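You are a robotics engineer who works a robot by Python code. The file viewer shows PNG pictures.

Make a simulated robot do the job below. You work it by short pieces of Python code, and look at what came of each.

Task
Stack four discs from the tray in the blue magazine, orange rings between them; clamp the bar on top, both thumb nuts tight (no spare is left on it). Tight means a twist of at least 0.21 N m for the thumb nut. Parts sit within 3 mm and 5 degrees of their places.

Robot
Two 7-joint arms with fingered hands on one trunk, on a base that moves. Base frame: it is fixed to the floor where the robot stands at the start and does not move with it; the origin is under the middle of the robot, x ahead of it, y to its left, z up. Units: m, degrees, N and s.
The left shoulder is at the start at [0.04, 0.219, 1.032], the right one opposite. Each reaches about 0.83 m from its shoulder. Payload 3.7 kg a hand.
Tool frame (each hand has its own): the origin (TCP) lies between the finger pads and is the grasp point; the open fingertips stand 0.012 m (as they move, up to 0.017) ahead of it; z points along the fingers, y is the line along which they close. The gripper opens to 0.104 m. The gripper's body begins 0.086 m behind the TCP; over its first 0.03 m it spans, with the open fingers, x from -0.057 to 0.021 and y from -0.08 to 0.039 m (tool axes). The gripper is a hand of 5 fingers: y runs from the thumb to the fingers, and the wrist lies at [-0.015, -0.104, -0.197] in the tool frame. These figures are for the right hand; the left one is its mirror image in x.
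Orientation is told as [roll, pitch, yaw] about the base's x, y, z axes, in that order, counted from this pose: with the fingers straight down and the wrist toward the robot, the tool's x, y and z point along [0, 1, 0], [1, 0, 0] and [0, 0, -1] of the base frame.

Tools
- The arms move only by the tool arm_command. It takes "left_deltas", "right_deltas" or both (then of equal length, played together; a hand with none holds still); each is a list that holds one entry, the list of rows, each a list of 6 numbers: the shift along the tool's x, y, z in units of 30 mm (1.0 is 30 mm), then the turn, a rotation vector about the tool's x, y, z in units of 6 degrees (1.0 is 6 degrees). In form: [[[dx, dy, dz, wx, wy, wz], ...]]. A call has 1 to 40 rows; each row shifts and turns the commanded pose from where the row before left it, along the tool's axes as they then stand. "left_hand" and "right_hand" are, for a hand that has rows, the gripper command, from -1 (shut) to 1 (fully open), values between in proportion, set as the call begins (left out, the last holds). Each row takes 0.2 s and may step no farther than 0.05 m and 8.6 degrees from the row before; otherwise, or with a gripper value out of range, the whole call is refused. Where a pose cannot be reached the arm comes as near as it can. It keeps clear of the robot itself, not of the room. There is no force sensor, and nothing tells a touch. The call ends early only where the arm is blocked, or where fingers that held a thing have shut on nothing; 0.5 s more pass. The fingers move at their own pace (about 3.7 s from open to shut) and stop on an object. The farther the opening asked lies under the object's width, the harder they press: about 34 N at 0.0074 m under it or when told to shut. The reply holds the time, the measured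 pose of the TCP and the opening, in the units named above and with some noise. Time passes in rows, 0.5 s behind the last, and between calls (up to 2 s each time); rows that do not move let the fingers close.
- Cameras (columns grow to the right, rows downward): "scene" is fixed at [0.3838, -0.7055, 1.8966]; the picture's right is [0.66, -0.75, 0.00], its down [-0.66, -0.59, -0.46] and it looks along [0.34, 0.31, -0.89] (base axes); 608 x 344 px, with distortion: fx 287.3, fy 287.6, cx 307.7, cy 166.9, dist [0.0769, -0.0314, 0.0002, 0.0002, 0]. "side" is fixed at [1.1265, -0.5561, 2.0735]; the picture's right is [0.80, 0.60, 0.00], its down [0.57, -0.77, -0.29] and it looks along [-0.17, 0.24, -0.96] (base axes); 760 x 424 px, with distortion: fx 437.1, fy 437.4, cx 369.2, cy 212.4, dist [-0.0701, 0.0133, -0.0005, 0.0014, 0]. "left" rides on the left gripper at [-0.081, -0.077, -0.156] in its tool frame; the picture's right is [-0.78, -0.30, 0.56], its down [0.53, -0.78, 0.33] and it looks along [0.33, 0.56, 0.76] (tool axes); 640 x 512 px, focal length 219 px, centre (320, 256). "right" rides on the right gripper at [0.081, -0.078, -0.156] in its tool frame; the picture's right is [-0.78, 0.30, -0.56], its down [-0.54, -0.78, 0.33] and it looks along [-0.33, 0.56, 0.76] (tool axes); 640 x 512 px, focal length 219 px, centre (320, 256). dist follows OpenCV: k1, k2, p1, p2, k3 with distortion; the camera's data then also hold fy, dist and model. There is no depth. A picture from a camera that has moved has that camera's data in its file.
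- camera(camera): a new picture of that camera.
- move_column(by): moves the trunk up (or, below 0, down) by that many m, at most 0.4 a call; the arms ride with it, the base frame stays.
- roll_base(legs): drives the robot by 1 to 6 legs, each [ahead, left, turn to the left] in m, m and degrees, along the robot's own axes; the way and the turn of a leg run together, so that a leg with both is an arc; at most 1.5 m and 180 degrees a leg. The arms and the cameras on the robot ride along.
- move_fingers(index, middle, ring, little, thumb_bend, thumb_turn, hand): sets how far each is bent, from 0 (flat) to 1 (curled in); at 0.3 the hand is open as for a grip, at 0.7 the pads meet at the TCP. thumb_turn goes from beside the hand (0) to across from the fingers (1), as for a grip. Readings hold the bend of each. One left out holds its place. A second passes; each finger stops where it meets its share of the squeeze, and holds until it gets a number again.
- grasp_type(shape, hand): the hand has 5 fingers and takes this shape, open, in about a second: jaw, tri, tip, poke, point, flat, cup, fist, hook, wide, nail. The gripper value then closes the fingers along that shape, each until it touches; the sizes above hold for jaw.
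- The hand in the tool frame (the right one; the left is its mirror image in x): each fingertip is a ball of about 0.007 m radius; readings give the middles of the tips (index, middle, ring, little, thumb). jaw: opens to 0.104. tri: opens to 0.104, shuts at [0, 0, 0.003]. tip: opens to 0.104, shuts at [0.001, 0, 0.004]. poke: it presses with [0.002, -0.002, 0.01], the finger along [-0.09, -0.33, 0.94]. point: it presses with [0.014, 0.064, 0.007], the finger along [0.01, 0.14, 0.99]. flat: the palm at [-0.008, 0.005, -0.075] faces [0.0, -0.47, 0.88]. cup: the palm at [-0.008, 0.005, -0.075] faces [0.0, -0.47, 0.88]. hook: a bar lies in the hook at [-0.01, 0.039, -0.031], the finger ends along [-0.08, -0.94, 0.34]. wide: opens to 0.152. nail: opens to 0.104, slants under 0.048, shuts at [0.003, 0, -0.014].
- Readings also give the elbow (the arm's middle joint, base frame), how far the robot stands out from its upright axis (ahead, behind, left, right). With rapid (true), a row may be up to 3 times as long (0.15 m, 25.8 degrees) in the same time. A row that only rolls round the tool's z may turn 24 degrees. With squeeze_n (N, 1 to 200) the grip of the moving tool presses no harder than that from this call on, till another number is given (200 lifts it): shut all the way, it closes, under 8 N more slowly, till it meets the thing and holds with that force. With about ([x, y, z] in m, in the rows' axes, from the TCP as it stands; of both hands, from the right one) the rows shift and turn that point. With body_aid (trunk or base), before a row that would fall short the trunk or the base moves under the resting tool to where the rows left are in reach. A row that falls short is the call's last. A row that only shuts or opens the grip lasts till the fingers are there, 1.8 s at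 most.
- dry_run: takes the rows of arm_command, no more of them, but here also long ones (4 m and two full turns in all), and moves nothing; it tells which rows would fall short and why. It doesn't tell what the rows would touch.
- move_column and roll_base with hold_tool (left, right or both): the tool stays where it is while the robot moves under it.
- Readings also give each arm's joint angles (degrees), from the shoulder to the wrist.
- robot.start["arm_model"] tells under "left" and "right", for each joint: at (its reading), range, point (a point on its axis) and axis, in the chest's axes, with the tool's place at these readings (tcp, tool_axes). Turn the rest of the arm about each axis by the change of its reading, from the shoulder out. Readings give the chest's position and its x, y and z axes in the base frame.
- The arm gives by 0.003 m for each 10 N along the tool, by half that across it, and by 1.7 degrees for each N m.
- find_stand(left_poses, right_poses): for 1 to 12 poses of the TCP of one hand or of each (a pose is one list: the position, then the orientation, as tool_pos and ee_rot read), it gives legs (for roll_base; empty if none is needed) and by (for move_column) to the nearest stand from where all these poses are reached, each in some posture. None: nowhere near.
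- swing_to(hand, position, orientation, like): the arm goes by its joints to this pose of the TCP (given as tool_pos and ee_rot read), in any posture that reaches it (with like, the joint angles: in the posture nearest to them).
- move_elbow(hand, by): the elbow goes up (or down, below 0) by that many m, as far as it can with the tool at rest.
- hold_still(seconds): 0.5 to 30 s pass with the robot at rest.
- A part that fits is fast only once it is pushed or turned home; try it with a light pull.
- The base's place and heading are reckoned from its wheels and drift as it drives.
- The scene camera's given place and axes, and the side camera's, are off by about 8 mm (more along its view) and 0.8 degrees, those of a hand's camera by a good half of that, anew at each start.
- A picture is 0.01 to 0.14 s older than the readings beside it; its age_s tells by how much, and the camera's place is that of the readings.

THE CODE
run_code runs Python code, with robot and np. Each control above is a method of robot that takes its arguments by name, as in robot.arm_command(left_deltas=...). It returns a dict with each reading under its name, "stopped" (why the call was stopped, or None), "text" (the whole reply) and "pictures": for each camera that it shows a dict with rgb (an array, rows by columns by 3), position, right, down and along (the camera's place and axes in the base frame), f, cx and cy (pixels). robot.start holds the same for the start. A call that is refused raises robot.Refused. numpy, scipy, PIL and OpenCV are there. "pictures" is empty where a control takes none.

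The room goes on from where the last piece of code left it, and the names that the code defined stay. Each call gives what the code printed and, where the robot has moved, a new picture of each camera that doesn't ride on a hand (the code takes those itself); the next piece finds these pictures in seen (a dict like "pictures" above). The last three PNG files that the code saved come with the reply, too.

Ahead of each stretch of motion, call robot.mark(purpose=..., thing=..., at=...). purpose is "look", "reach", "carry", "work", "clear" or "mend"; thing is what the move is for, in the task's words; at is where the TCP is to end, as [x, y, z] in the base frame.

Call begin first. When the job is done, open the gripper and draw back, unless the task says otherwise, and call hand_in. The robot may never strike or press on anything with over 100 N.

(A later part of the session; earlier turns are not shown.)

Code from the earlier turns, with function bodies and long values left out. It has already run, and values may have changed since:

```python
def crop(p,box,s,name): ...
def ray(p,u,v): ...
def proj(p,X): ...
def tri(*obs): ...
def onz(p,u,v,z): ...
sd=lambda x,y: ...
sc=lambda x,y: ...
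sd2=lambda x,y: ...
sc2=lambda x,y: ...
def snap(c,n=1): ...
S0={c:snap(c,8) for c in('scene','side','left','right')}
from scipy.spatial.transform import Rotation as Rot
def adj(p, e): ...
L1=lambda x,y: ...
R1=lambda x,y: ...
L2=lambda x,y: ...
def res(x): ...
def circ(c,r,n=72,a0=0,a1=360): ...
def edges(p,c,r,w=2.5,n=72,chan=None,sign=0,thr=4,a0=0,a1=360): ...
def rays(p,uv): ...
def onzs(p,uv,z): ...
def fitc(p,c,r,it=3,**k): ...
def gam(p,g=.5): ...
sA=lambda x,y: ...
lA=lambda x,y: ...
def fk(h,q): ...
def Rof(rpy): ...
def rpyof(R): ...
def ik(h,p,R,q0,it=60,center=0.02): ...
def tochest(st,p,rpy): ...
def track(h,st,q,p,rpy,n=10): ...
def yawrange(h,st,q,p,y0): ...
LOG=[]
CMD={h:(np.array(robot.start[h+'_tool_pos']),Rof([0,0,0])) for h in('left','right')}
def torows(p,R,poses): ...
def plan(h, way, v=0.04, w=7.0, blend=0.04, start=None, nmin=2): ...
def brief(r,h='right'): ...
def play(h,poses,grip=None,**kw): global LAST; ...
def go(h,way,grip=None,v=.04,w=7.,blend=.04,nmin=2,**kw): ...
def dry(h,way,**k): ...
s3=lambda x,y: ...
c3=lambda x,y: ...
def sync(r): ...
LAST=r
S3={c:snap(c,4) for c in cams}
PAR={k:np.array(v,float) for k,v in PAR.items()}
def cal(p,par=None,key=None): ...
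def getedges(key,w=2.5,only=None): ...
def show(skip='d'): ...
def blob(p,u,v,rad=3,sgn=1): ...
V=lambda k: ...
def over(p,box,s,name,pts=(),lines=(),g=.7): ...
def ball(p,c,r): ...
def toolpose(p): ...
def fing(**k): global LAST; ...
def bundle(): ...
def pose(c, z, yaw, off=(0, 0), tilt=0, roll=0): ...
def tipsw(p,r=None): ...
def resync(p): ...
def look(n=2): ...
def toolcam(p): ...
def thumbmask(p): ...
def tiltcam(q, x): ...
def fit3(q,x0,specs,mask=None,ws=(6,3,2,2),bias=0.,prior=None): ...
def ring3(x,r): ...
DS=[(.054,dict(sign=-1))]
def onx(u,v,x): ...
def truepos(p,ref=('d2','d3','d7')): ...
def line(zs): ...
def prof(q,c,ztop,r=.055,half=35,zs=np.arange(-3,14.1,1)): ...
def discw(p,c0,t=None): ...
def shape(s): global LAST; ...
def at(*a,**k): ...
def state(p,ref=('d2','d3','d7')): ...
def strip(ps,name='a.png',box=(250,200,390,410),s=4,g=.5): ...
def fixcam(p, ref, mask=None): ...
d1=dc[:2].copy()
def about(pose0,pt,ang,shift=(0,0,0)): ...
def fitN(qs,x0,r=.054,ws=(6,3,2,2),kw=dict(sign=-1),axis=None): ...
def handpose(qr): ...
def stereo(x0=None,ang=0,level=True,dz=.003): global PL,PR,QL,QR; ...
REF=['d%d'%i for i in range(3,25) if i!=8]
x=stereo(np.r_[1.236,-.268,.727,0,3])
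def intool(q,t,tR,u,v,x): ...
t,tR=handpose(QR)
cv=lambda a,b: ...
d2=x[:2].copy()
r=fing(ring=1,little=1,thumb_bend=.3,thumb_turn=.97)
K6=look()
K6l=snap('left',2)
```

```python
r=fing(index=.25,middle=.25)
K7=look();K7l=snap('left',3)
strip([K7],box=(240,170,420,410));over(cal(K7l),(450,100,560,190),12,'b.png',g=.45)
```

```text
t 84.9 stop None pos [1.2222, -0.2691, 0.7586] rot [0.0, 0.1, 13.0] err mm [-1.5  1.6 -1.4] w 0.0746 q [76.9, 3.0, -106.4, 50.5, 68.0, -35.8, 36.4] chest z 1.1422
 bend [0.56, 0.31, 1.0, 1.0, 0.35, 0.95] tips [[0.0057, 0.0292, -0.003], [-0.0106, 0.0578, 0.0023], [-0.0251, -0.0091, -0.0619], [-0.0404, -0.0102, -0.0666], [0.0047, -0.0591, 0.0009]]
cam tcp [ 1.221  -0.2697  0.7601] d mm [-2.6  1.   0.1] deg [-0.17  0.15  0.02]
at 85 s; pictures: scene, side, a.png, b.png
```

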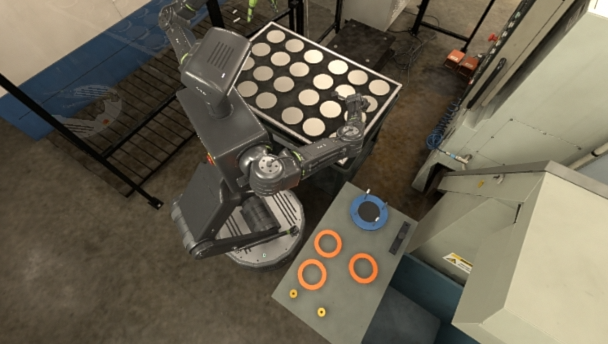

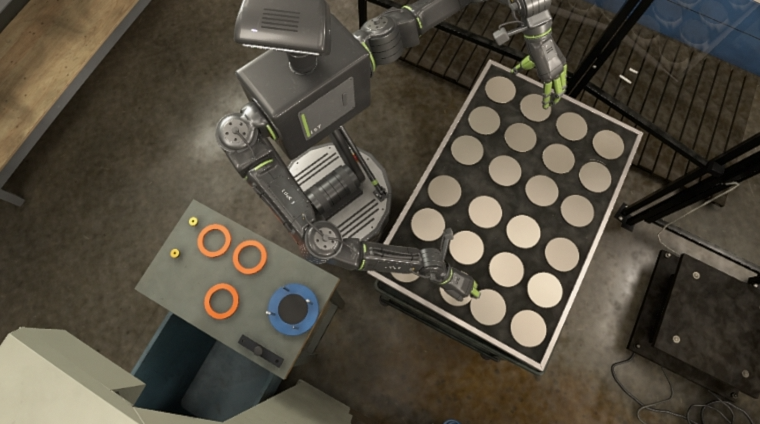

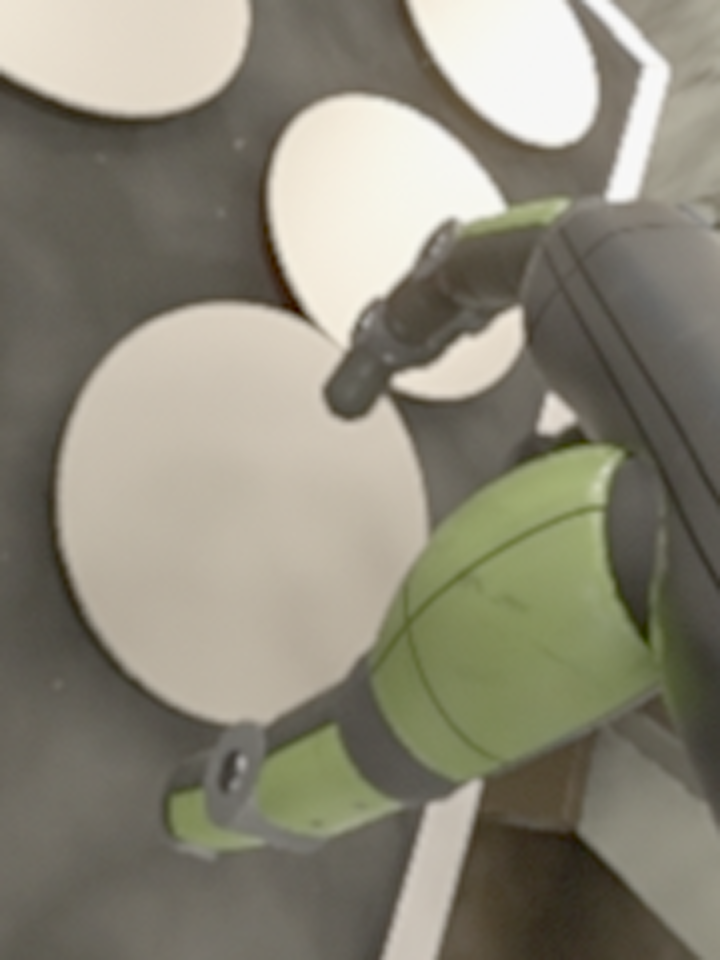

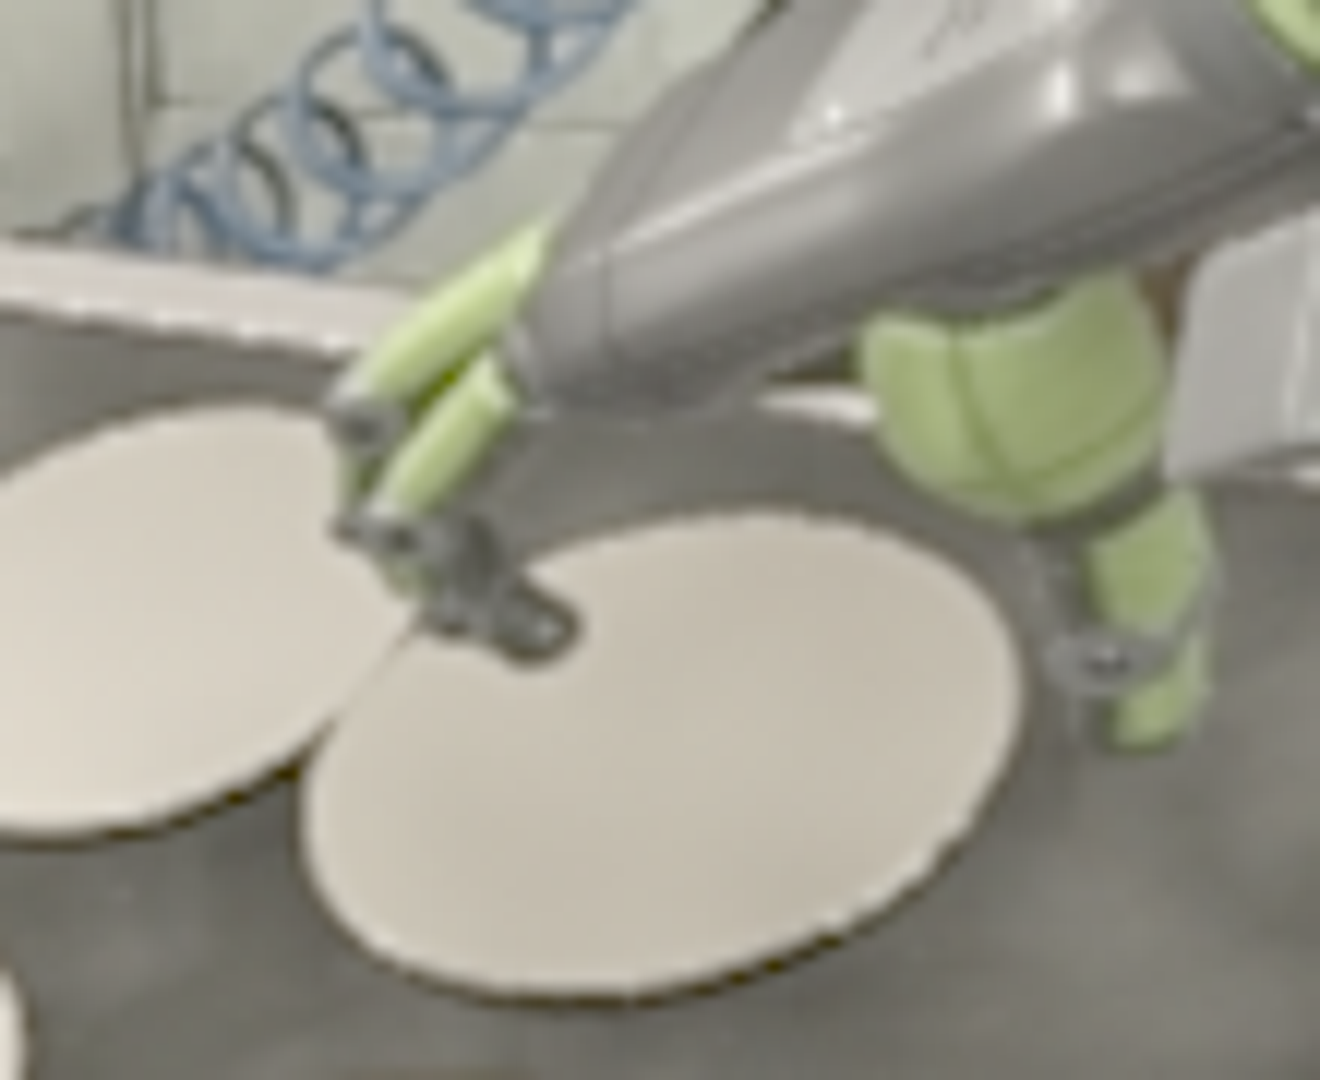

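```python
TIP={'right':np.array([-.0025,.059,.0035]),'left':np.array([.0025,.059,.0035])}
def side(h,c,z,axis,rad,tilt):
    # pose with the middle between index and middle tips at distance rad from c, height z
    yaw=axis-180 if h=='right' else axis
    R0=Rof([0,0,yaw]);R=R0@Rot.from_rotvec([tilt,0,0],degrees=True).as_matrix()
    return np.r_[c[0],c[1],z]+R0[:,1]*rad-R@TIP[h],R
def sol(h,st,pR,seeds):
    Rz=Rot.from_euler('z',st[2],degrees=True).as_matrix();p=Rz.T@(pR[0]-[st[0],st[1],st[3]]);R=Rz.T@pR[1];out=[]
    for s_ in seeds:
        q,e=ik(h,p,R,s_,it=150);out.append((np.round(q),round(e,4)))
    return out
SR=[[50,20,-70,80,60,-70,60]];SL=[[50,20,-70,80,60,-70,60],[50,20,-70,80,-110,70,-100]]
for nm,c,ax,hd,z in[('d1',d1,57,-15,.722),('d1 up',d1,57,-15,.85),('d3',PAR['d3'],57,-10,.722),('d4',PAR['d4'],60,5,.722),('d5',PAR['d5'],135,36,.722),('d2',d2,57,-15,.722),('mag',PAR['mag'],9,-62,.745),('mag up',PAR['mag'],9,-62,.85),('mag',PAR['mag'],9,-70,.745),('mag',PAR['mag'],9,-78,.745)]:
    st=(.604,-.151,hd,1.142)
    print(nm,hd,'R',sol('right',st,side('right',c,z,ax,.06,45),SR));print('      L',sol('left',st,side('left',c,z,ax,.06,45),SL))
t,tR=toolpose(K7);ql=fixcam(K7l,REF);cv=lambda a,b:(450+a/12-.5,100+b/12-.5)
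print('mid pip',intool(ql,t,tR,*cv(360,425),-.002),'dip',intool(ql,t,tR,*cv(350,530),-.003),'thumb',intool(ql,t,tR,*cv(1105,660),.013))
```

```text
d1 -15 R [(array([  34.,   13.,  -38.,   92.,   36., -103.,  149.]), np.float64(0.0001))]
      L [(array([ 64.,  16., -79.,  72.,  71., -81., 126.]), np.float64(0.0001)), (array([ 73.,  16., -94.,  72., -97.,  72., -52.]), np.float64(0.0))]
d1 up -15 R [(array([ 66.,  28., -65.,  99.,  72., -97., 169.]), np.float64(0.0126))]
      L [(array([ 85.,  19., -90.,  81.,  92., -83., 133.]), np.float64(0.0001)), (array([ 89.,  19., -95.,  81., -84.,  79., -47.]), np.float64(0.0))]
d3 -10 R [(array([  21.,  -12.,  -30.,   94.,    6., -111.,  147.]), np.float64(0.0002))]
      L [(array([ 62.,  35., -80.,  91.,  74., -80., 122.]), np.float64(0.0)), (array([  70.,   35.,  -92.,   91., -100.,   73.,  -57.]), np.float64(0.0))]
d4 5 R [(array([  15.,  -20.,  -27.,   96.,   -7., -110.,  153.]), np.float64(0.0002))]
      L [(array([ 65.,  35., -83.,  89.,  77., -79., 108.]), np.float64(0.0)), (array([ 71.,  35., -92.,  89., -98.,  74., -71.]), np.float64(0.0))]
d5 36 R [(array([ 60.,  21., -74.,  77.,  68., -83., 133.]), np.float64(0.0001))]
      L [(array([ 46.,  16., -53.,  84.,  49., -95., 149.]), np.float64(0.0001)), (array([  72.,   23.,  -94.,   84., -103.,   70.,  -19.]), np.float64(0.0))]
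d2 -15 R [(array([ 72., -15., -60.,   8.,  60., -71., 128.]), np.float64(0.0036))]
      L [(array([ 71.,   1., -65.,  20.,  68., -77.,  89.]), np.float64(0.0346)), (array([ 74.,   2., -86.,  20., -91.,  73., -91.]), np.float64(0.0346))]
mag -62 R [(array([  46.,    6.,  -42.,   75.,   38., -100.,  150.]), np.float64(0.0001))]
      L [(array([ 70.,  16., -80.,  60.,  78., -81., 113.]), np.float64(0.0)), (array([ 76.,  16., -92.,  60., -92.,  75., -66.]), np.float64(0.0))]
mag up -62 R [(array([ 75.,  19., -73.,  81.,  75., -91., 168.]), np.float64(0.0002))]
      L [(array([ 85.,  19., -87.,  66.,  92., -85., 118.]), np.float64(0.0)), (array([ 89.,  19., -94.,  66., -82.,  81., -62.]), np.float64(0.0))]
mag -70 R [(array([ 55.,   1., -57.,  65.,  48., -92., 151.]), np.float64(0.0001))]
      L [(array([ 68.,  29., -79.,  71.,  79., -80., 119.]), np.float64(0.0)), (array([ 75.,  29., -91.,  71., -93.,  74., -60.]), np.float64(0.0))]
mag -78 R [(array([ 62.,  -9., -68.,  53.,  57., -85., 148.]), np.float64(0.0001))]
      L [(array([ 65.,  42., -76.,  81.,  79., -79., 124.]), np.float64(0.0)), (array([ 72.,  42., -88.,  81., -95.,  73., -55.]), np.float64(0.0))]
mid pip [-0.002   0.0664 -0.0446] dip [-0.003   0.0688 -0.0156] thumb [ 0.013  -0.0543 -0.0215]
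at 85 s; pictures: none, as the robot has not moved
```

```python
SF=[[70,20,-90,75,-100,72,-40]]
for nm,c,ax,hd in[('d1',d1,42,-28),('d1',d1,42,-35),('d3',PAR['d3'],58,-12),('d3',PAR['d3'],58,-20),('d4',PAR['d4'],75,0),('d7',PAR['d7'],55,-5),('d5',PAR['d5'],135,38),('mag',PAR['mag'],9,-60),('mag',PAR['mag'],9,-70),('r2',PAR['r2'],45,-70),('r1',PAR['r1'],0,-75),('r3',PAR['r3'],9,-75)]:
    for z in(.722,.85):
        st=(.604,-.151,hd,1.142)
        print(nm,hd,z,'R',*[(q,float(e)) for q,e in sol('right',st,side('right',c,z,ax,.06,45),SR+SF)],' L',*[(q,float(e)) for q,e in sol('left',st,side('left',c,z,ax,.06,45),SF)])
```

```text
d1 -28 0.722 R (array([  32.,   -8.,  -34.,   82.,   17., -106.,  150.]), 0.0001) (array([  73.,   12.,  -97.,   82., -106.,   70.,    3.]), 0.0)  L (array([ 71.,  32., -91.,  81., -97.,  73., -62.]), 0.0)
d1 -28 0.85 R (array([  53.,    1.,  -48.,   90.,   47., -112.,  169.]), 0.0202) (array([ 90.,  14., -96.,  90., -91.,  76.,   7.]), 0.0)  L (array([ 89.,  36., -94.,  89., -84.,  81., -58.]), 0.0)
d1 -35 0.722 R (array([  38.,  -10.,  -45.,   75.,   25., -101.,  153.]), 0.0001) (array([  73.,    2.,  -97.,   75., -105.,   70.,   -2.]), 0.0)  L (array([ 70.,  43., -91.,  89., -98.,  71., -57.]), 0.0)
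d1 -35 0.85 R (array([  58.,   -4.,  -55.,   83.,   51., -109.,  169.]), 0.004) (array([ 90.,   4., -96.,  83., -90.,  76.,   1.]), 0.0)  L (array([ 87.,  47., -93.,  97., -86.,  81., -54.]), 0.0)
d3 -12 0.722 R (array([  23.,  -11.,  -33.,   92.,    9., -110.,  148.]), 0.0002) (array([  72.,   13.,  -99.,   92., -110.,   70.,   13.]), 0.0)  L (array([  70.,   39.,  -92.,   94., -100.,   72.,  -54.]), 0.0)
d3 -12 0.85 R (array([  48.,   -0.,  -47.,  101.,   43., -112.,  169.]), 0.0738) (array([ 91.,  14., -97., 100., -93.,  75.,  16.]), 0.0)  L (array([ 88.,  42., -94., 102., -86.,  80., -51.]), 0.0)
d3 -20 0.722 R (array([  29.,  -12.,  -44.,   85.,   17., -106.,  152.]), 0.0002) (array([  72.,    4.,  -99.,   85., -108.,   71.,    7.]), 0.0)  L (array([  67.,   50.,  -90.,  102., -102.,   71.,  -50.]), 0.0)
d3 -20 0.85 R (array([  51.,   -6.,  -52.,   93.,   45., -112.,  169.]), 0.038) (array([ 91.,   5., -97.,  93., -91.,  75.,  10.]), 0.0)  L (array([ 86.,  54., -91., 109., -88.,  81., -47.]), 0.0)
d4 0 0.722 R (array([  26.,  -11.,  -39.,   89.,   14., -108.,  150.]), 0.0002) (array([  72.,    8.,  -99.,   89., -109.,   71.,   10.]), 0.0)  L (array([  69.,   46.,  -91.,  100., -102.,   71.,  -51.]), 0.0)
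d4 0 0.85 R (array([  49.,   -4.,  -50.,   97.,   44., -112.,  169.]), 0.0556) (array([ 91.,   9., -97.,  97., -92.,  75.,  13.]), 0.0)  L (array([ 87.,  49., -93., 107., -88.,  81., -47.]), 0.0)
d7 -5 0.722 R (array([ 45., -10., -28.,  58.,  18., -95., 151.]), 0.0001) (array([  73.,    6.,  -94.,   58., -101.,   69.,   -7.]), 0.0)  L (array([ 74.,   5., -88.,  27., -90.,  77., -99.]), 0.0002)
d7 -5 0.85 R (array([  60.,   -2.,  -42.,   67.,   41., -107.,  165.]), 0.0002) (array([ 88.,   9., -94.,  67., -89.,  77.,  -2.]), 0.0)  L (array([ 88.,  13., -93.,  44., -81.,  86., -90.]), 0.0001)
d5 38 0.722 R (array([ 59.,  23., -72.,  80.,  67., -83., 135.]), 0.0001) (array([ 72.,  25., -93.,  80., -99.,  71., -42.]), 0.0)  L (array([  72.,   20.,  -94.,   82., -103.,   70.,  -20.]), 0.0)
d5 38 0.85 R (array([ 85.,  28., -89.,  88.,  90., -82., 142.]), 0.0001) (array([ 89.,  28., -94.,  88., -86.,  78., -38.]), 0.0)  L (array([ 89.,  23., -95.,  90., -89.,  77., -16.]), 0.0)
mag -60 0.722 R (array([  40.,    4.,  -34.,   76.,   30., -100.,  146.]), 0.0001) (array([  72.,   20.,  -93.,   76., -102.,   69.,  -12.]), 0.0)  L (array([ 73.,  11., -91.,  53., -93.,  74., -70.]), 0.0)
mag -60 0.85 R (array([ 73.,  21., -71.,  84.,  74., -92., 169.]), 0.0021) (array([ 89.,  23., -94.,  84., -89.,  77.,  -8.]), 0.0)  L (array([ 88.,  15., -94.,  63., -82.,  82., -64.]), 0.0)
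mag -70 0.722 R (array([ 52.,  -1., -53.,  62.,  43., -91., 148.]), 0.0001) (array([  73.,    5.,  -94.,   62., -100.,   70.,  -21.]), 0.0)  L (array([ 72.,  28., -90.,  69., -95.,  72., -61.]), 0.0)
mag -70 0.85 R (array([ 79.,   8., -80.,  71.,  79., -87., 163.]), 0.0002) (array([ 89.,   8., -95.,  71., -87.,  77., -16.]), 0.0)  L (array([ 88.,  32., -94.,  77., -84.,  81., -56.]), 0.0)
r2 -70 0.722 R (array([ 61.,  40., -80.,  95.,  74., -79., 119.]), 0.0) (array([  70.,   40.,  -93.,   95., -100.,   72.,  -60.]), 0.0)  L (array([  73.,   11., -100.,   94., -112.,   71.,   23.]), 0.0)
r2 -70 0.85 R (array([ 85.,  44., -90., 103.,  92., -83., 124.]), 0.0) (array([ 88.,  44., -94., 103., -86.,  81., -56.]), 0.0)  L (array([ 91.,  12., -98., 102., -94.,  75.,  26.]), 0.0)
r1 -75 0.722 R (array([ 32.,  51., -46., 108.,  62., -87., 147.]), 0.0001) (array([  61.,   59.,  -85.,  108., -107.,   68.,  -25.]), 0.0)  L (array([  71.,   -6.,  -96.,   65., -101.,   72.,  -32.]), 0.0001)
r1 -75 0.85 R (array([ 75.,  63., -79., 116.,  86., -83., 157.]), 0.0002) (array([ 81.,  63., -86., 116., -92.,  80., -22.]), 0.0)  L (array([ 89.,  -4., -96.,  74., -86.,  77., -28.]), 0.0001)
r3 -75 0.722 R (array([ 62.,  20., -68.,  58.,  68., -81., 129.]), 0.0001) (array([ 72.,  22., -89.,  58., -94.,  71., -49.]), 0.0)  L (array([ 73., -10., -88.,  23., -94.,  73., -64.]), 0.0004)
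r3 -75 0.85 R (array([ 83.,  26., -84.,  68.,  89., -84., 137.]), 0.0001) (array([ 88.,  27., -93.,  68., -85.,  80., -44.]), 0.0)  L (array([ 87.,  -2., -92.,  41., -84.,  82., -54.]), 0.0001)
at 85 s; pictures: none, as the robot has not moved
```

```python
import inspect
from PIL import Image
S={c:snap(c,2) for c in ['scene','side','left','right']}
Image.fromarray(S['side']['rgb']).resize((1520,848),Image.BICUBIC).save('a.png')
Image.fromarray(S['scene']['rgb']).resize((1216,688),Image.BICUBIC).save('b.png')
Image.fromarray(np.hstack([S['left']['rgb'],S['right']['rgb']])).save('c.png')
print(LAST['text'])
```

```text
time: 84.9
left_tool_pos: [1.0777, 0.1628, 1.1401]
left_ee_rot: [0.0, 0.0, -14.8]
left_gripper_width: 0.1037
left_shape: jaw
left_bend: [0.3, 0.3, 0.3, 0.3, 0.3, 0.97]
left_fingertips: [[-0.0068, 0.0578, 0.0035], [0.0112, 0.0587, 0.0032], [0.0286, 0.0598, 0.0001], [0.0427, 0.0579, -0.0191], [-0.0003, -0.0594, 0.0012]]
left_joint angles: [113.2, 88.3, -72.7, 112.0, -88.8, 93.1, -156.7]
left_elbow: [0.7999, 0.3484, 1.1576]
right_tool_pos: [1.2222, -0.2691, 0.7586]
right_ee_rot: [0.0, 0.1, 13.0]
right_gripper_width: 0.0746
right_shape: fingers
right_bend: [0.56, 0.31, 1.0, 1.0, 0.35, 0.95]
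right_fingertips: [[0.0057, 0.0292, -0.003], [-0.0106, 0.0578, 0.0023], [-0.0251, -0.0091, -0.0619], [-0.0404, -0.0102, -0.0666], [0.0047, -0.0591, 0.0009]]
right_joint angles: [76.9, 3.0, -106.4, 50.5, 68.0, -35.8, 36.4]
right_elbow: [0.8867, -0.4498, 1.0686]
trunk travel left (down, up): [-0.379, 0.092]
robot x, y, heading: [0.604, -0.1509, -14.6]
stands out: [0.706, 0.356, 0.6, 0.29]
chest position: [0.6061, -0.1505, 1.1422]
chest axes: [[0.9685, -0.2489, -0.0019], [0.2489, 0.9685, -0.0021], [0.0023, 0.0016, 1.0]]
at 85 s; pictures: a.png, b.png, c.png
```

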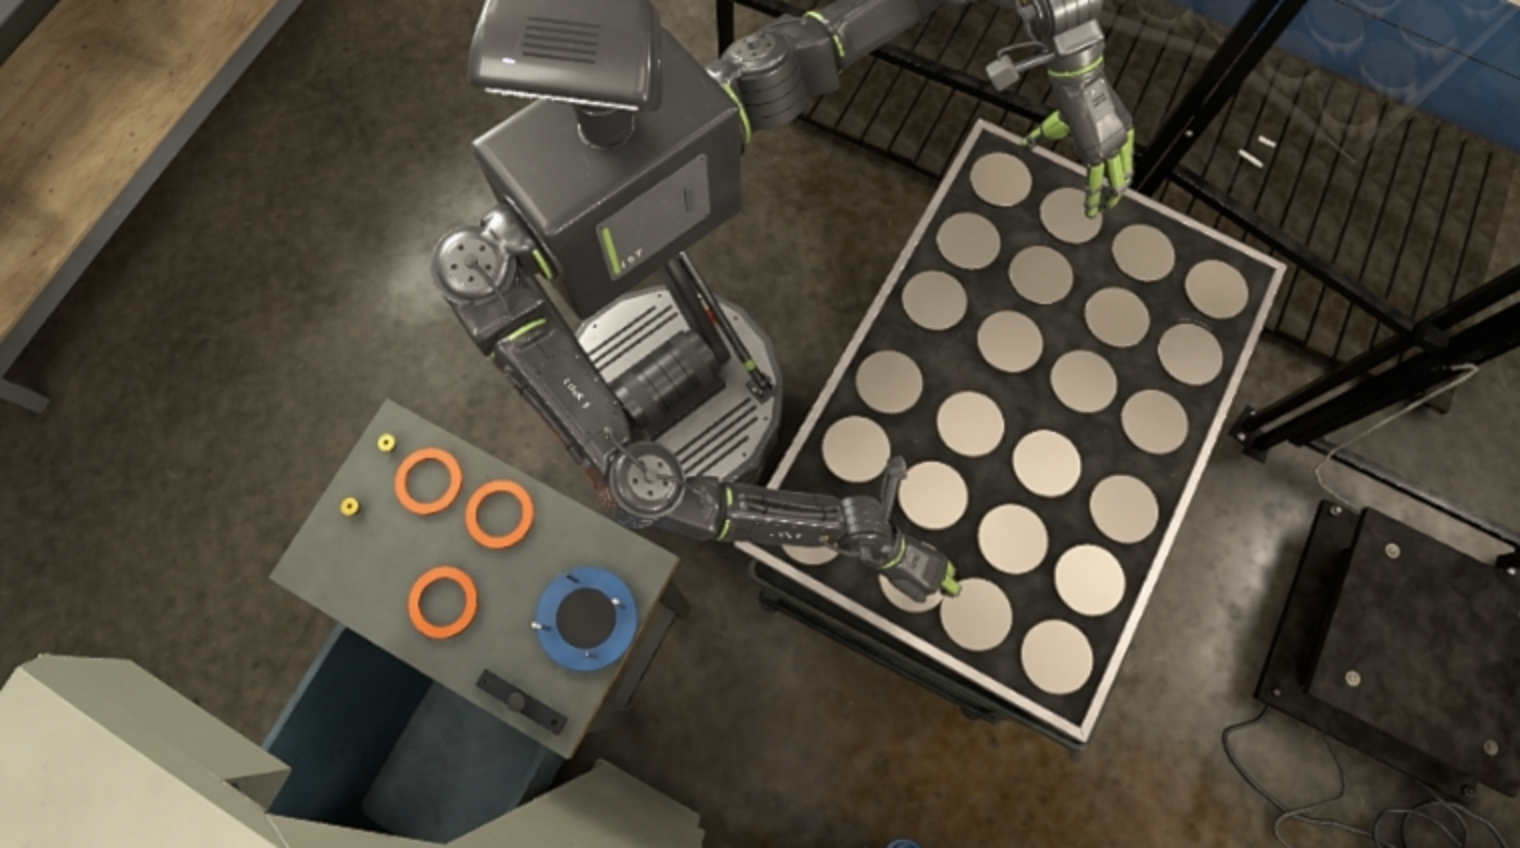

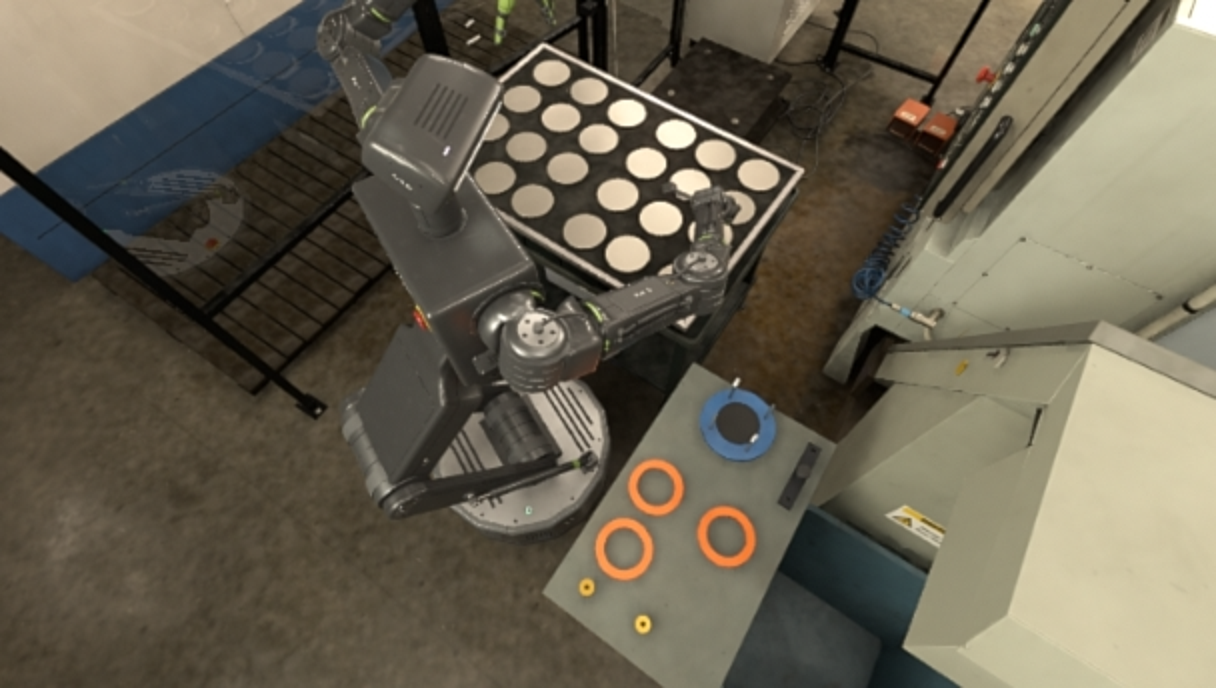

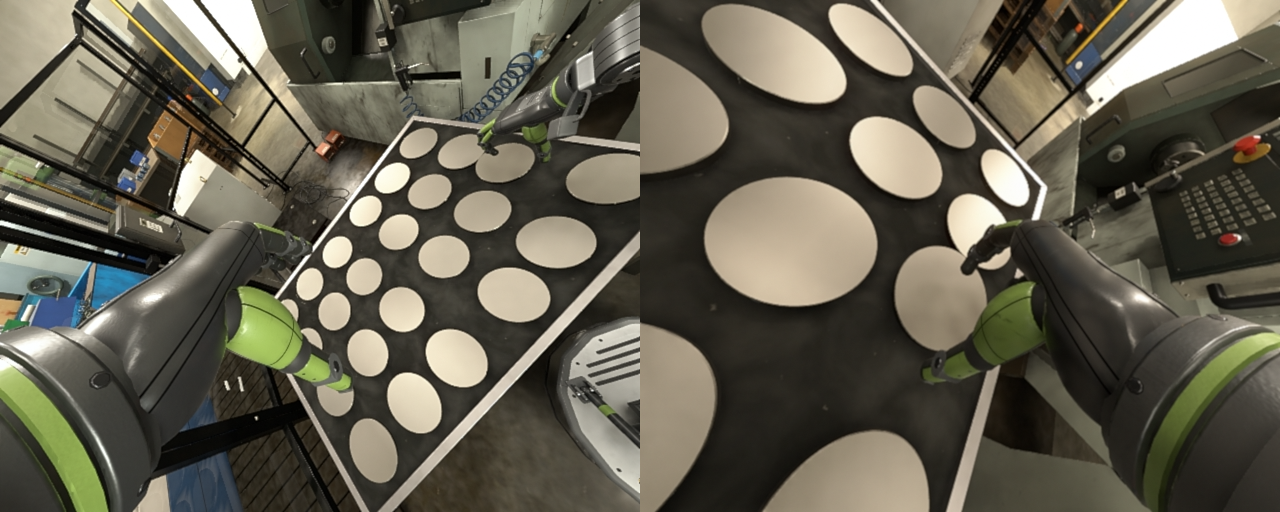

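```python
for r in LOG:
    if r['time']<31: print(r['time'],r['right_shape'],r['right_gripper_width'],r['right_tool_pos'],r['right_ee_rot'],r['right_bend'],[r['right_fingertips'][i] for i in (0,1,2,4)])
```

```text
13.4 fingers 0.1138 [1.0555, -0.2875, 0.792] [-0.1, 0.0, -35.2] [0.25, 0.24, 0.75, 0.73, 0.35, 0.97] [[0.0065, 0.0654, 0.0004], [-0.0106, 0.0697, 0.0011], [-0.0258, -0.0027, -0.0096], [0.0, -0.065, -0.0004]]
14.7 fingers 0.1278 [1.0555, -0.2875, 0.792] [-0.1, 0.0, -35.2] [0.2, 0.22, 0.93, 0.87, 0.18, 0.97] [[0.0081, 0.0737, -0.0039], [-0.0107, 0.0715, 0.0004], [-0.0229, -0.0216, -0.0505], [-0.0007, -0.0697, -0.0031]]
16.2 fingers 0.1278 [1.0582, -0.2862, 0.7382] [-0.2, -1.2, -35.1] [0.2, 0.22, 1.0, 0.96, 0.18, 0.97] [[0.0081, 0.0737, -0.0039], [-0.0107, 0.0715, 0.0004], [-0.025, -0.0105, -0.0631], [-0.0007, -0.0697, -0.0031]]
17.5 fingers 0.1278 [1.0588, -0.2886, 0.7246] [-0.2, -1.3, -35.1] [0.2, 0.22, 1.0, 1.0, 0.18, 0.97] [[0.0081, 0.0737, -0.0039], [-0.0107, 0.0715, 0.0004], [-0.0254, -0.0097, -0.0615], [-0.0007, -0.0697, -0.0031]]
18.8 fingers 0.1044 [1.0604, -0.2901, 0.7253] [-0.2, -1.0, -35.2] [0.33, 0.34, 1.0, 1.0, 0.34, 0.97] [[0.0056, 0.0558, 0.0033], [-0.011, 0.0536, 0.0035], [-0.0254, -0.0097, -0.0615], [0.0008, -0.0637, 0.0004]]
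20.4 fingers 0.0848 [1.0592, -0.2869, 0.7445] [-0.3, -1.1, -35.1] [0.37, 0.43, 1.0, 1.0, 0.38, 0.98] [[0.0049, 0.0485, 0.005], [-0.0094, 0.0409, 0.0055], [-0.0254, -0.0097, -0.0615], [0.0011, -0.0505, 0.0024]]
21.3 fingers 0.1223 [1.0592, -0.2872, 0.7446] [-0.3, -1.1, -35.1] [0.23, 0.24, 1.0, 1.0, 0.26, 0.98] [[0.0071, 0.0686, -0.0004], [-0.0115, 0.0696, 0.0028], [-0.0254, -0.0097, -0.0615], [-0.0015, -0.0684, -0.0021]]
22.6 fingers 0.1223 [1.0586, -0.2884, 0.7212] [-0.3, -1.4, -35.0] [0.23, 0.24, 1.0, 1.0, 0.25, 0.97] [[0.0071, 0.0686, -0.0004], [-0.0106, 0.0693, 0.0015], [-0.0254, -0.0097, -0.0615], [-0.0015, -0.0684, -0.0021]]
23.5 fingers 0.1028 [1.0566, -0.2862, 0.7216] [-0.2, -1.2, -34.5] [0.28, 0.27, 1.0, 1.0, 0.42, 0.97] [[0.0066, 0.0632, 0.0011], [-0.011, 0.0644, 0.0033], [-0.0254, -0.0097, -0.0615], [0.0019, -0.0553, 0.0024]]
24.8 fingers 0.1028 [1.057, -0.2867, 0.7219] [-0.3, -0.9, -34.6] [0.29, 0.28, 1.0, 1.0, 0.42, 0.97] [[0.0068, 0.0623, 0.0011], [-0.0114, 0.063, 0.0028], [-0.0254, -0.0097, -0.0615], [0.0019, -0.0553, 0.0024]]
26.6 fingers 0.0807 [1.0579, -0.2877, 0.7506] [-0.2, -1.3, -34.9] [0.42, 0.32, 1.0, 1.0, 0.35, 0.97] [[0.0061, 0.0424, 0.0054], [-0.0111, 0.0556, 0.0046], [-0.0254, -0.0097, -0.0615], [0.0023, -0.0524, 0.0032]]
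27.8 fingers 0.1173 [1.0578, -0.2876, 0.7504] [-0.2, -1.3, -34.9] [0.24, 0.22, 1.0, 1.0, 0.26, 0.97] [[0.007, 0.0691, -0.0021], [-0.011, 0.0729, 0.0014], [-0.0254, -0.0097, -0.0615], [0.0016, -0.062, -0.0003]]
29.2 fingers 0.1186 [1.0723, -0.2911, 0.7212] [-0.1, -0.9, -27.7] [0.22, 0.22, 1.0, 1.0, 0.26, 0.97] [[0.0073, 0.0695, -0.0021], [-0.011, 0.0729, 0.0014], [-0.0254, -0.0097, -0.0615], [0.0016, -0.062, -0.0003]]
30.4 fingers 0.1055 [1.0747, -0.2919, 0.7239] [0.0, -1.5, -27.6] [0.27, 0.29, 1.0, 1.0, 0.34, 1.0] [[0.0057, 0.0618, 0.0025], [-0.013, 0.0608, 0.0042], [-0.0254, -0.0097, -0.0615], [0.0024, -0.0589, 0.0014]]
at 85 s; pictures: none, as the robot has not moved
```

```python
TIP={'right':np.array([-.0025,.022,.005]),'left':np.array([.0025,.022,.005])}
np.set_printoptions(linewidth=200,suppress=True,precision=4)
def chk(st,c,z,axis,tilt=38,seedsR=SF):
    out=[]
    for h,sd in(('left',SF),('right',seedsR)):
        (q,e),=sol(h,st,side(h,c,z,axis,.056,tilt),sd)
        _,_,pts,_=fk(h,q)
        out.append(f"{h[0]} {q.astype(int)} e{e*1e3:.0f} elb{np.round(pts[3],2)}")
    return ' | '.join(out)
for xy in [(0.604,-.151),(.66,-.21)]:
  for hd in(-45,-55,-65):
    st=(*xy,hd,1.142);print(st)
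    for n,ax,z in[('mag',9,.743),('mag',9,.85),('d1',45,.721),('d1',45,.85),('d3',55,.721),('d3',55,.85),('r2',0,.728)]:
        print('  ',n,z,chk(st,PAR[n],z,ax))
```

```text
(0.604, -0.151, -45, 1.142)
   mag 0.743 l [ 73 -20 -91  10 -98  75 -92] e50 elb[ 0.32  0.09 -0.09] | r [  71   41  -93   91 -105   74   -2] e0 elb[ 0.28 -0.41 -0.08]
   mag 0.85 l [ 85 -14 -93  31 -90  85 -81] e0 elb[ 0.34  0.13 -0.03] | r [ 87  44 -96  98 -94  81   0] e0 elb[ 0.28 -0.42 -0.01]
   d1 0.721 l [  63   57  -89   97 -107   71  -47] e0 elb[ 0.21  0.48 -0.09] | r [  69  -13  -98   57 -105   75  -17] e0 elb[ 0.32 -0.13 -0.11]
   d1 0.85 l [ 82  62 -90 107 -95  83 -45] e0 elb[ 0.2   0.49 -0.02] | r [ 88 -10 -98  69 -89  81 -11] e0 elb[ 0.35 -0.14 -0.01]
   d3 0.721 l [  34   83  -69  117 -112   62  -42] e0 elb[ 0.08  0.53 -0.04] | r [  62  -20  -98   58 -113   80  -13] e88 elb[ 0.3  -0.09 -0.14]
   d3 0.85 l [ 45  93 -59 128 -96  77 -44] e0 elb[0.05 0.54 0.01] | r [ 85 -20 -96  69 -93  84  -6] e66 elb[ 0.33 -0.09 -0.03]
   r2 0.728 l [  67  -20  -97   48 -107   78  -60] e61 elb[ 0.31  0.09 -0.12] | r [  39   77  -75  126 -120   69    9] e0 elb[ 0.1  -0.52 -0.06]
(0.604, -0.151, -55, 1.142)
   mag 0.743 l [ 74   2 -94  44 -97  76 -73] e0 elb[ 0.34  0.21 -0.09] | r [  74   26  -96   80 -102   74   -8] e0 elb[ 0.32 -0.34 -0.08]
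   mag 0.85 l [ 87   6 -96  54 -88  83 -67] e0 elb[ 0.36  0.23 -0.02] | r [ 88  29 -98  88 -91  80  -5] e0 elb[ 0.33 -0.35 -0.01]
   d1 0.721 l [  52   71  -80  105 -108   68  -44] e0 elb[ 0.14  0.51 -0.07] | r [  66  -20  -96   44 -109   77  -27] e93 elb[ 0.31 -0.09 -0.12]
   d1 0.85 l [ 73  78 -82 115 -96  83 -43] e0 elb[ 0.12  0.53 -0.02] | r [ 85 -20 -96  57 -91  83 -20] e44 elb[ 0.33 -0.09 -0.03]
   d3 0.721 l [  17   98  -66  122 -112   45  -35] e0 elb[0.04 0.54 0.03] | r [  57  -20  -96   54 -119   84  -19] e208 elb[ 0.28 -0.09 -0.16]
   d3 0.85 l [ 34 114 -62 133 -91  58 -46] e0 elb[-0.02  0.52  0.1 ] | r [ 81 -20 -94  65 -97  87 -11] e186 elb[ 0.33 -0.09 -0.05]
   r2 0.728 l [  70  -11  -99   61 -104   76  -50] e0 elb[ 0.33  0.14 -0.11] | r [  55   64  -87  120 -118   73    5] e0 elb[ 0.17 -0.49 -0.09]
(0.604, -0.151, -65, 1.142)
   mag 0.743 l [ 75  20 -94  62 -98  75 -62] e0 elb[ 0.33  0.31 -0.08] | r [  75   11  -97   68 -100   74  -15] e0 elb[ 0.34 -0.26 -0.08]
   mag 0.85 l [ 88  23 -97  70 -89  82 -59] e0 elb[ 0.34  0.33 -0.01] | r [ 88  14 -98  76 -89  80 -12] e0 elb[ 0.35 -0.27 -0.01]
   d1 0.721 l [  32   86  -67  112 -107   59  -40] e0 elb[ 0.07  0.54 -0.03] | r [  62  -20  -95   40 -113   79  -32] e235 elb[ 0.3  -0.09 -0.14]
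   d1 0.85 l [ 40  97 -55 122 -93  74 -43] e0 elb[0.03 0.54 0.02] | r [ 83 -20 -93  51 -95  86 -25] e190 elb[ 0.33 -0.09 -0.04]
   d3 0.721 l [  17  108  -81  124 -118   29  -25] e0 elb[0.02 0.53 0.08] | r [  51  -20  -96   54 -125   88  -23] e304 elb[ 0.26 -0.09 -0.18]
   d3 0.85 l [ 41 129 -80 136 -89  47 -51] e0 elb[-0.08  0.48  0.14] | r [ 79 -20 -94  65 -99  89 -14] e284 elb[ 0.33 -0.09 -0.06]
   r2 0.728 l [  72    2 -100   73 -104   75  -41] e0 elb[ 0.34  0.21 -0.1 ] | r [  65   50  -94  113 -115   74    1] e0 elb[ 0.24 -0.45 -0.09]
(0.66, -0.21, -45, 1.142)
   mag 0.743 l [  74   -3  -98   59 -100   76  -61] e0 elb[ 0.34  0.19 -0.09] | r [  67   49  -93  110 -112   75   10] e0 elb[ 0.24 -0.44 -0.09]
   mag 0.85 l [ 88  -1 -98  68 -88  81 -57] e0 elb[ 0.36  0.2  -0.01] | r [ 85  52 -95 118 -97  82  12] e0 elb[ 0.25 -0.45 -0.02]
   d1 0.721 l [  54   67  -84  115 -114   71  -39] e0 elb[ 0.16  0.51 -0.08] | r [  69  -10 -102   77 -109   77    1] e0 elb[ 0.33 -0.14 -0.11]
   d1 0.85 l [ 77  73 -87 125 -98  84 -38] e0 elb[ 0.15  0.52 -0.02] | r [ 89  -9 -99  87 -90  80   6] e0 elb[ 0.35 -0.15 -0.01]
   d3 0.721 l [  18   95  -66  129 -121   50  -34] e0 elb[0.04 0.54 0.01] | r [  57  -20 -100   71 -119   85    1] e84 elb[ 0.28 -0.09 -0.16]
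   d3 0.85 l [ 34 112 -60 140 -96  60 -45] e0 elb[-0.01  0.52  0.09] | r [ 83 -20 -96  82 -96  85   9] e90 elb[ 0.33 -0.09 -0.04]
   r2 0.728 l [  66  -20 -101   68 -110   80  -43] e9 elb[ 0.3   0.09 -0.12] | r [  17   86  -65  139 -133   63   17] e0 elb[ 0.06 -0.53 -0.03]
(0.66, -0.21, -55, 1.142)
   mag 0.743 l [  75   11  -98   73 -101   75  -52] e0 elb[ 0.34  0.26 -0.08] | r [  72   36  -97  102 -109   75    5] e0 elb[ 0.29 -0.39 -0.08]
   mag 0.85 l [ 89  13 -99  81 -89  80 -49] e0 elb[ 0.35  0.27 -0.01] | r [ 88  38 -98 109 -95  81   7] e0 elb[ 0.3  -0.4  -0.01]
   d1 0.721 l [  35   81  -70  121 -116   65  -35] e0 elb[ 0.08  0.53 -0.05] | r [  65  -20 -101   67 -111   79   -8] e4 elb[ 0.3  -0.09 -0.13]
   d1 0.85 l [ 51  90 -63 132 -98  80 -37] e0 elb[ 0.06  0.54 -0.  ] | r [ 87 -20 -98  78 -91  81  -2] e0 elb[ 0.33 -0.09 -0.02]
   d3 0.721 l [  23  105  -86  131 -130   36  -23] e0 elb[0.02 0.53 0.06] | r [  50  -20  -98   68 -126   89   -7] e178 elb[ 0.26 -0.09 -0.19]
   d3 0.85 l [ 40 128 -79 141 -97  48 -49] e33 elb[-0.07  0.48  0.14] | r [ 79 -20 -95  79 -99  89   4] e186 elb[ 0.33 -0.09 -0.06]
   r2 0.728 l [  69  -10 -102   77 -108   78  -34] e0 elb[ 0.33  0.15 -0.11] | r [  38   73  -78  134 -127   72    9] e0 elb[ 0.11 -0.51 -0.08]
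(0.66, -0.21, -65, 1.142)
   mag 0.743 l [  74   26  -97   85 -103   75  -44] e0 elb[ 0.32  0.34 -0.08] | r [  74   22  -99   92 -106   75   -1] e0 elb[ 0.33 -0.32 -0.08]
   mag 0.85 l [ 89  28 -98  92 -91  80 -42] e0 elb[ 0.33  0.35 -0.01] | r [ 89  24 -99 100 -92  79   2] e0 elb[ 0.34 -0.33 -0.01]
   d1 0.721 l [  18   95  -66  126 -118   50  -27] e0 elb[0.04 0.54 0.01] | r [  58  -20  -97   61 -118   83  -17] e130 elb[ 0.29 -0.09 -0.16]
   d1 0.85 l [ 33 112 -59 138 -94  60 -38] e0 elb[-0.01  0.52  0.09] | r [ 83 -20 -95  72 -95  85  -9] e118 elb[ 0.33 -0.09 -0.04]
   d3 0.721 l [  43  114 -115  132 -138   29  -18] e0 elb[-0.04  0.52  0.08] | r [  42  -20  -99   68 -133   94  -14] e254 elb[ 0.23 -0.09 -0.22]
   d3 0.85 l [ 19 141 -89 141 -96  19 -52] e46 elb[-0.04  0.44  0.22] | r [  75  -20  -95   80 -102   92    1] e269 elb[ 0.32 -0.09 -0.08]
   r2 0.728 l [  72    0 -103   86 -108   76  -25] e0 elb[ 0.34  0.2  -0.1 ] | r [  54   61  -89  127 -123   76    5] e0 elb[ 0.18 -0.48 -0.1 ]
at 85 s; pictures: none, as the robot has not moved
```

```python
st=(.604,-.151,-14.6,1.142)
for ax in(45,50,55):
    for z,t in((.721,36),(.85,48)):print(ax,z,chk(st,PAR['d1'],z,ax,t))
print('nat',chk(st,PAR['d1'],.721,50,36,[[70,15,-100,75,70,-70,160]]))
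q0=np.array(LAST['right_joint angles'])
for lift in([1.2,-.28,.84],[1.15,-.3,.85],[1.1,-.33,.85]):
    qa,e=track('right',st,q0,lift,[0,0,13]);(qb,e2),=sol('right',st,side('right',PAR['d1'],.80,50,.075,36),SF)
    print(np.round(qa),qb)
    Rz=Rot.from_euler('z',st[2],degrees=True).as_matrix();o=np.array([st[0],st[1],st[3]])
    for s in np.linspace(0,1,7):
        t,R,pts,_=fk('right',qa+s*(qb-qa));print('  ',round(s,2),Rz@t+o,'cam',Rz@(t+R@np.array([.081,-.078,-.156]))+o,'wr',Rz@pts[5]+o)
p,R=side('right',PAR['d1'],.80,50,.075,36);print(p,rpyof(R),np.abs(Rof(rpyof(R))-R).max())
p,R=side('left',PAR['d1'],.80,50,.075,36);print(p,rpyof(R),R)
```

```text
45 0.721 l [  73   10  -97   64 -102   74  -64] e0 elb[ 0.34  0.26 -0.09] | r [  71   26  -99   90 -107   75    8] e0 elb[ 0.32 -0.34 -0.1 ]
45 0.85 l [ 85  18 -94  70 -83  79 -69] e0 elb[ 0.35  0.3  -0.03] | r [  82   38  -92  108 -100   74   11] e0 elb[ 0.3  -0.4  -0.04]
50 0.721 l [  73   11  -97   66 -102   74  -58] e0 elb[ 0.34  0.26 -0.09] | r [  71   26  -98   89 -107   75    2] e0 elb[ 0.32 -0.34 -0.1 ]
50 0.85 l [ 85  20 -94  74 -84  78 -62] e0 elb[ 0.34  0.31 -0.03] | r [ 82  39 -92 106 -99  74   4] e0 elb[ 0.3  -0.4  -0.04]
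55 0.721 l [  73   12  -98   68 -103   74  -52] e0 elb[ 0.34  0.27 -0.09] | r [  71   26  -98   88 -107   74   -4] e0 elb[ 0.32 -0.34 -0.1 ]
55 0.85 l [ 85  22 -93  78 -85  77 -55] e0 elb[ 0.34  0.32 -0.03] | r [ 82  39 -92 104 -97  74  -4] e0 elb[ 0.3  -0.4  -0.04]
nat l [  73   11  -97   66 -102   74  -58] e0 elb[ 0.34  0.26 -0.09] | r [  25   -1  -23   89    9 -112  140] e11 elb[ 0.19 -0.2  -0.28]
[ 69.  11. -74.  68.  49. -59.  30.] [ 82.  32. -99. 100. -99.  79.   4.]
   0.0 [ 1.2  -0.28  0.84] cam [ 1.1058 -0.2186  0.996 ] wr [ 1.1017 -0.3181  1.0373]
   0.17 [ 1.2702 -0.2794  0.9203] cam [ 1.0934 -0.2347  0.9816] wr [ 1.0882 -0.3233  1.0427]
   0.33 [ 1.267  -0.2301  0.995 ] cam [ 1.08   -0.2611  0.9623] wr [ 1.073  -0.3294  1.0454]
   0.5 [ 1.2018 -0.1712  1.0065] cam [ 1.0723 -0.2998  0.9457] wr [ 1.0564 -0.3366  1.0457]
   0.67 [ 1.1158 -0.1588  0.9474] cam [ 1.072 -0.346  0.942] wr [ 1.0383 -0.3449  1.0443]
   0.83 [ 1.0524 -0.2236  0.8632] cam [ 1.0751 -0.39    0.957 ] wr [ 1.0187 -0.3542  1.0416]
   1.0 [ 1.0295 -0.3489  0.8174] cam [ 1.0741 -0.4226  0.9893] wr [ 0.9978 -0.3643  1.0382]
[ 67.  21. -74.  86.  47. -64.  37.] [ 82.  32. -99. 100. -99.  79.   4.]
   0.0 [ 1.15 -0.3   0.85] cam [ 1.0558 -0.2386  1.006 ] wr [ 1.0517 -0.3381  1.0473]
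   0.17 [ 1.2234 -0.2868  0.9256] cam [ 1.0467 -0.2478  0.9908] wr [ 1.0436 -0.3391  1.048 ]
   0.33 [ 1.2249 -0.2343  0.9969] cam [ 1.0379 -0.2689  0.968 ] wr [ 1.0352 -0.3415  1.0476]
   0.5 [ 1.1669 -0.1755  1.0082] cam [ 1.0381 -0.3045  0.9471] wr [ 1.0264 -0.3453  1.0462]
   0.67 [ 1.0913 -0.1616  0.9497] cam [ 1.0486 -0.3489  0.9409] wr [ 1.0172 -0.3504  1.044 ]
   0.83 [ 1.0403 -0.2239  0.8643] cam [ 1.0635 -0.3915  0.9559] wr [ 1.0077 -0.3568  1.0413]
   1.0 [ 1.0295 -0.3489  0.8174] cam [ 1.0741 -0.4226  0.9893] wr [ 0.9978 -0.3643  1.0382]
[ 65.  31. -74. 100.  46. -66.  41.] [ 82.  32. -99. 100. -99.  79.   4.]
   0.0 [ 1.1  -0.33  0.85] cam [ 1.0058 -0.2686  1.006 ] wr [ 1.0017 -0.3681  1.0473]
   0.17 [ 1.1785 -0.3059  0.9231] cam [ 1.0023 -0.2711  0.9917] wr [ 1.0012 -0.364   1.0464]
   0.33 [ 1.1866 -0.2485  0.993 ] cam [ 0.9997 -0.2861  0.9678] wr [ 1.0005 -0.3612  1.0451]
   0.5 [ 1.1366 -0.187   1.0054] cam [ 1.0079 -0.3166  0.9452] wr [ 0.9998 -0.3599  1.0436]
   0.67 [ 1.0701 -0.1694  0.9486] cam [ 1.0281 -0.3568  0.9381] wr [ 0.9991 -0.3599  1.0419]
   0.83 [ 1.0294 -0.2271  0.8638] cam [ 1.0534 -0.3954  0.9538] wr [ 0.9984 -0.3614  1.04  ]
   1.0 [ 1.0295 -0.3489  0.8174] cam [ 1.0741 -0.4226  0.9893] wr [ 0.9978 -0.3643  1.0382]
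[ 1.0311 -0.3511  0.817 ] [   0.   36. -130.] 1.1102230246251565e-16
[ 1.1085 -0.259   0.817 ] [ 0. 36. 50.] [[-0.766   0.52   -0.3778]
 [ 0.6428  0.6197 -0.4503]
 [ 0.     -0.5878 -0.809 ]]
at 85 s; pictures: none, as the robot has not moved
```

```python
d1=PAR['d1'].copy();AX=50.
p,R=side('right',d1,.80,AX,.075,37)
robot.mark(purpose='mend',thing='disc in the tray',at=[float(x) for x in p])
r=shape('jaw')
r=go('right',[[1.2,-.28,.80,0,0,10],[1.12,-.32,.84,0,0,-10]],grip=-.42)
try:
    r=robot.swing_to(hand='right',position=[float(x) for x in p],orientation=[0,37.,AX-180],like=[82,32,-99,100,-99,79,4]);LAST=r
    print(r['text']);CMD['right']=(p,R)
except robot.Refused as e:print('refused',e)
```

```text
t 85.8 stop None pos [1.2222, -0.2692, 0.7585] rot [0.0, 0.2, 13.0] err mm [-1.5  1.5 -1.5] w 0.0958 q [76.9, 2.9, -106.4, 50.5, 68.0, -35.8, 36.4] chest z 1.1422
 bend [0.32, 0.3, 0.37, 0.43, 0.34, 0.97] tips [[0.0057, 0.0558, 0.0042], [-0.0109, 0.0603, 0.0044], [-0.0268, 0.048, 0.0021], [-0.0444, 0.045, -0.0123], [0.0003, -0.0593, 0.001]]
t 88.0 stop None pos [1.1187, -0.3193, 0.8404] rot [-0.1, -0.5, -10.0] err mm [-1.3  0.7  0.4] w 0.0294 q [89.8, 21.7, -108.6, 95.9, 48.0, -63.4, 86.0] chest z 1.1384
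time: 91.9
left_tool_pos: [1.0776, 0.1625, 1.1404]
left_ee_rot: [0.0, 0.0, -14.8]
left_gripper_width: 0.1037
left_shape: jaw
left_bend: [0.3, 0.3, 0.3, 0.3, 0.3, 0.97]
left_fingertips: [[-0.0068, 0.0578, 0.0035], [0.0112, 0.0587, 0.0032], [0.0286, 0.0598, 0.0001], [0.0427, 0.0579, -0.0191], [-0.0003, -0.0594, 0.0012]]
left_joint angles: [113.1, 88.2, -72.6, 111.7, -88.8, 93.2, -156.9]
left_elbow: [0.7995, 0.3522, 1.1588]
right_tool_pos: [1.0311, -0.3506, 0.8179]
right_ee_rot: [0.1, 37.1, -130.0]
right_gripper_width: 0.0299
right_shape: jaw
right_bend: [0.59, 0.58, 0.58, 0.58, 0.59, 1.0]
right_fingertips: [[0.006, 0.0214, 0.0042], [-0.011, 0.0232, 0.0041], [-0.027, 0.0227, 0.0002], [-0.0421, 0.0244, -0.0124], [0.0004, -0.0227, 0.0037]]
right_joint angles: [81.9, 32.8, -98.6, 100.8, -99.4, 78.6, 5.2]
right_elbow: [0.8134, -0.5948, 1.1015]
trunk travel left (down, up): [-0.379, 0.092]
robot x, y, heading: [0.604, -0.1509, -14.6]
stands out: [0.483, 0.357, 0.599, 0.439]
chest position: [0.6046, -0.1519, 1.1409]
chest axes: [[0.9685, -0.2489, -0.0013], [0.2489, 0.9685, -0.0013], [0.0016, 0.001, 1.0]]
at 92 s; pictures: scene, side
```

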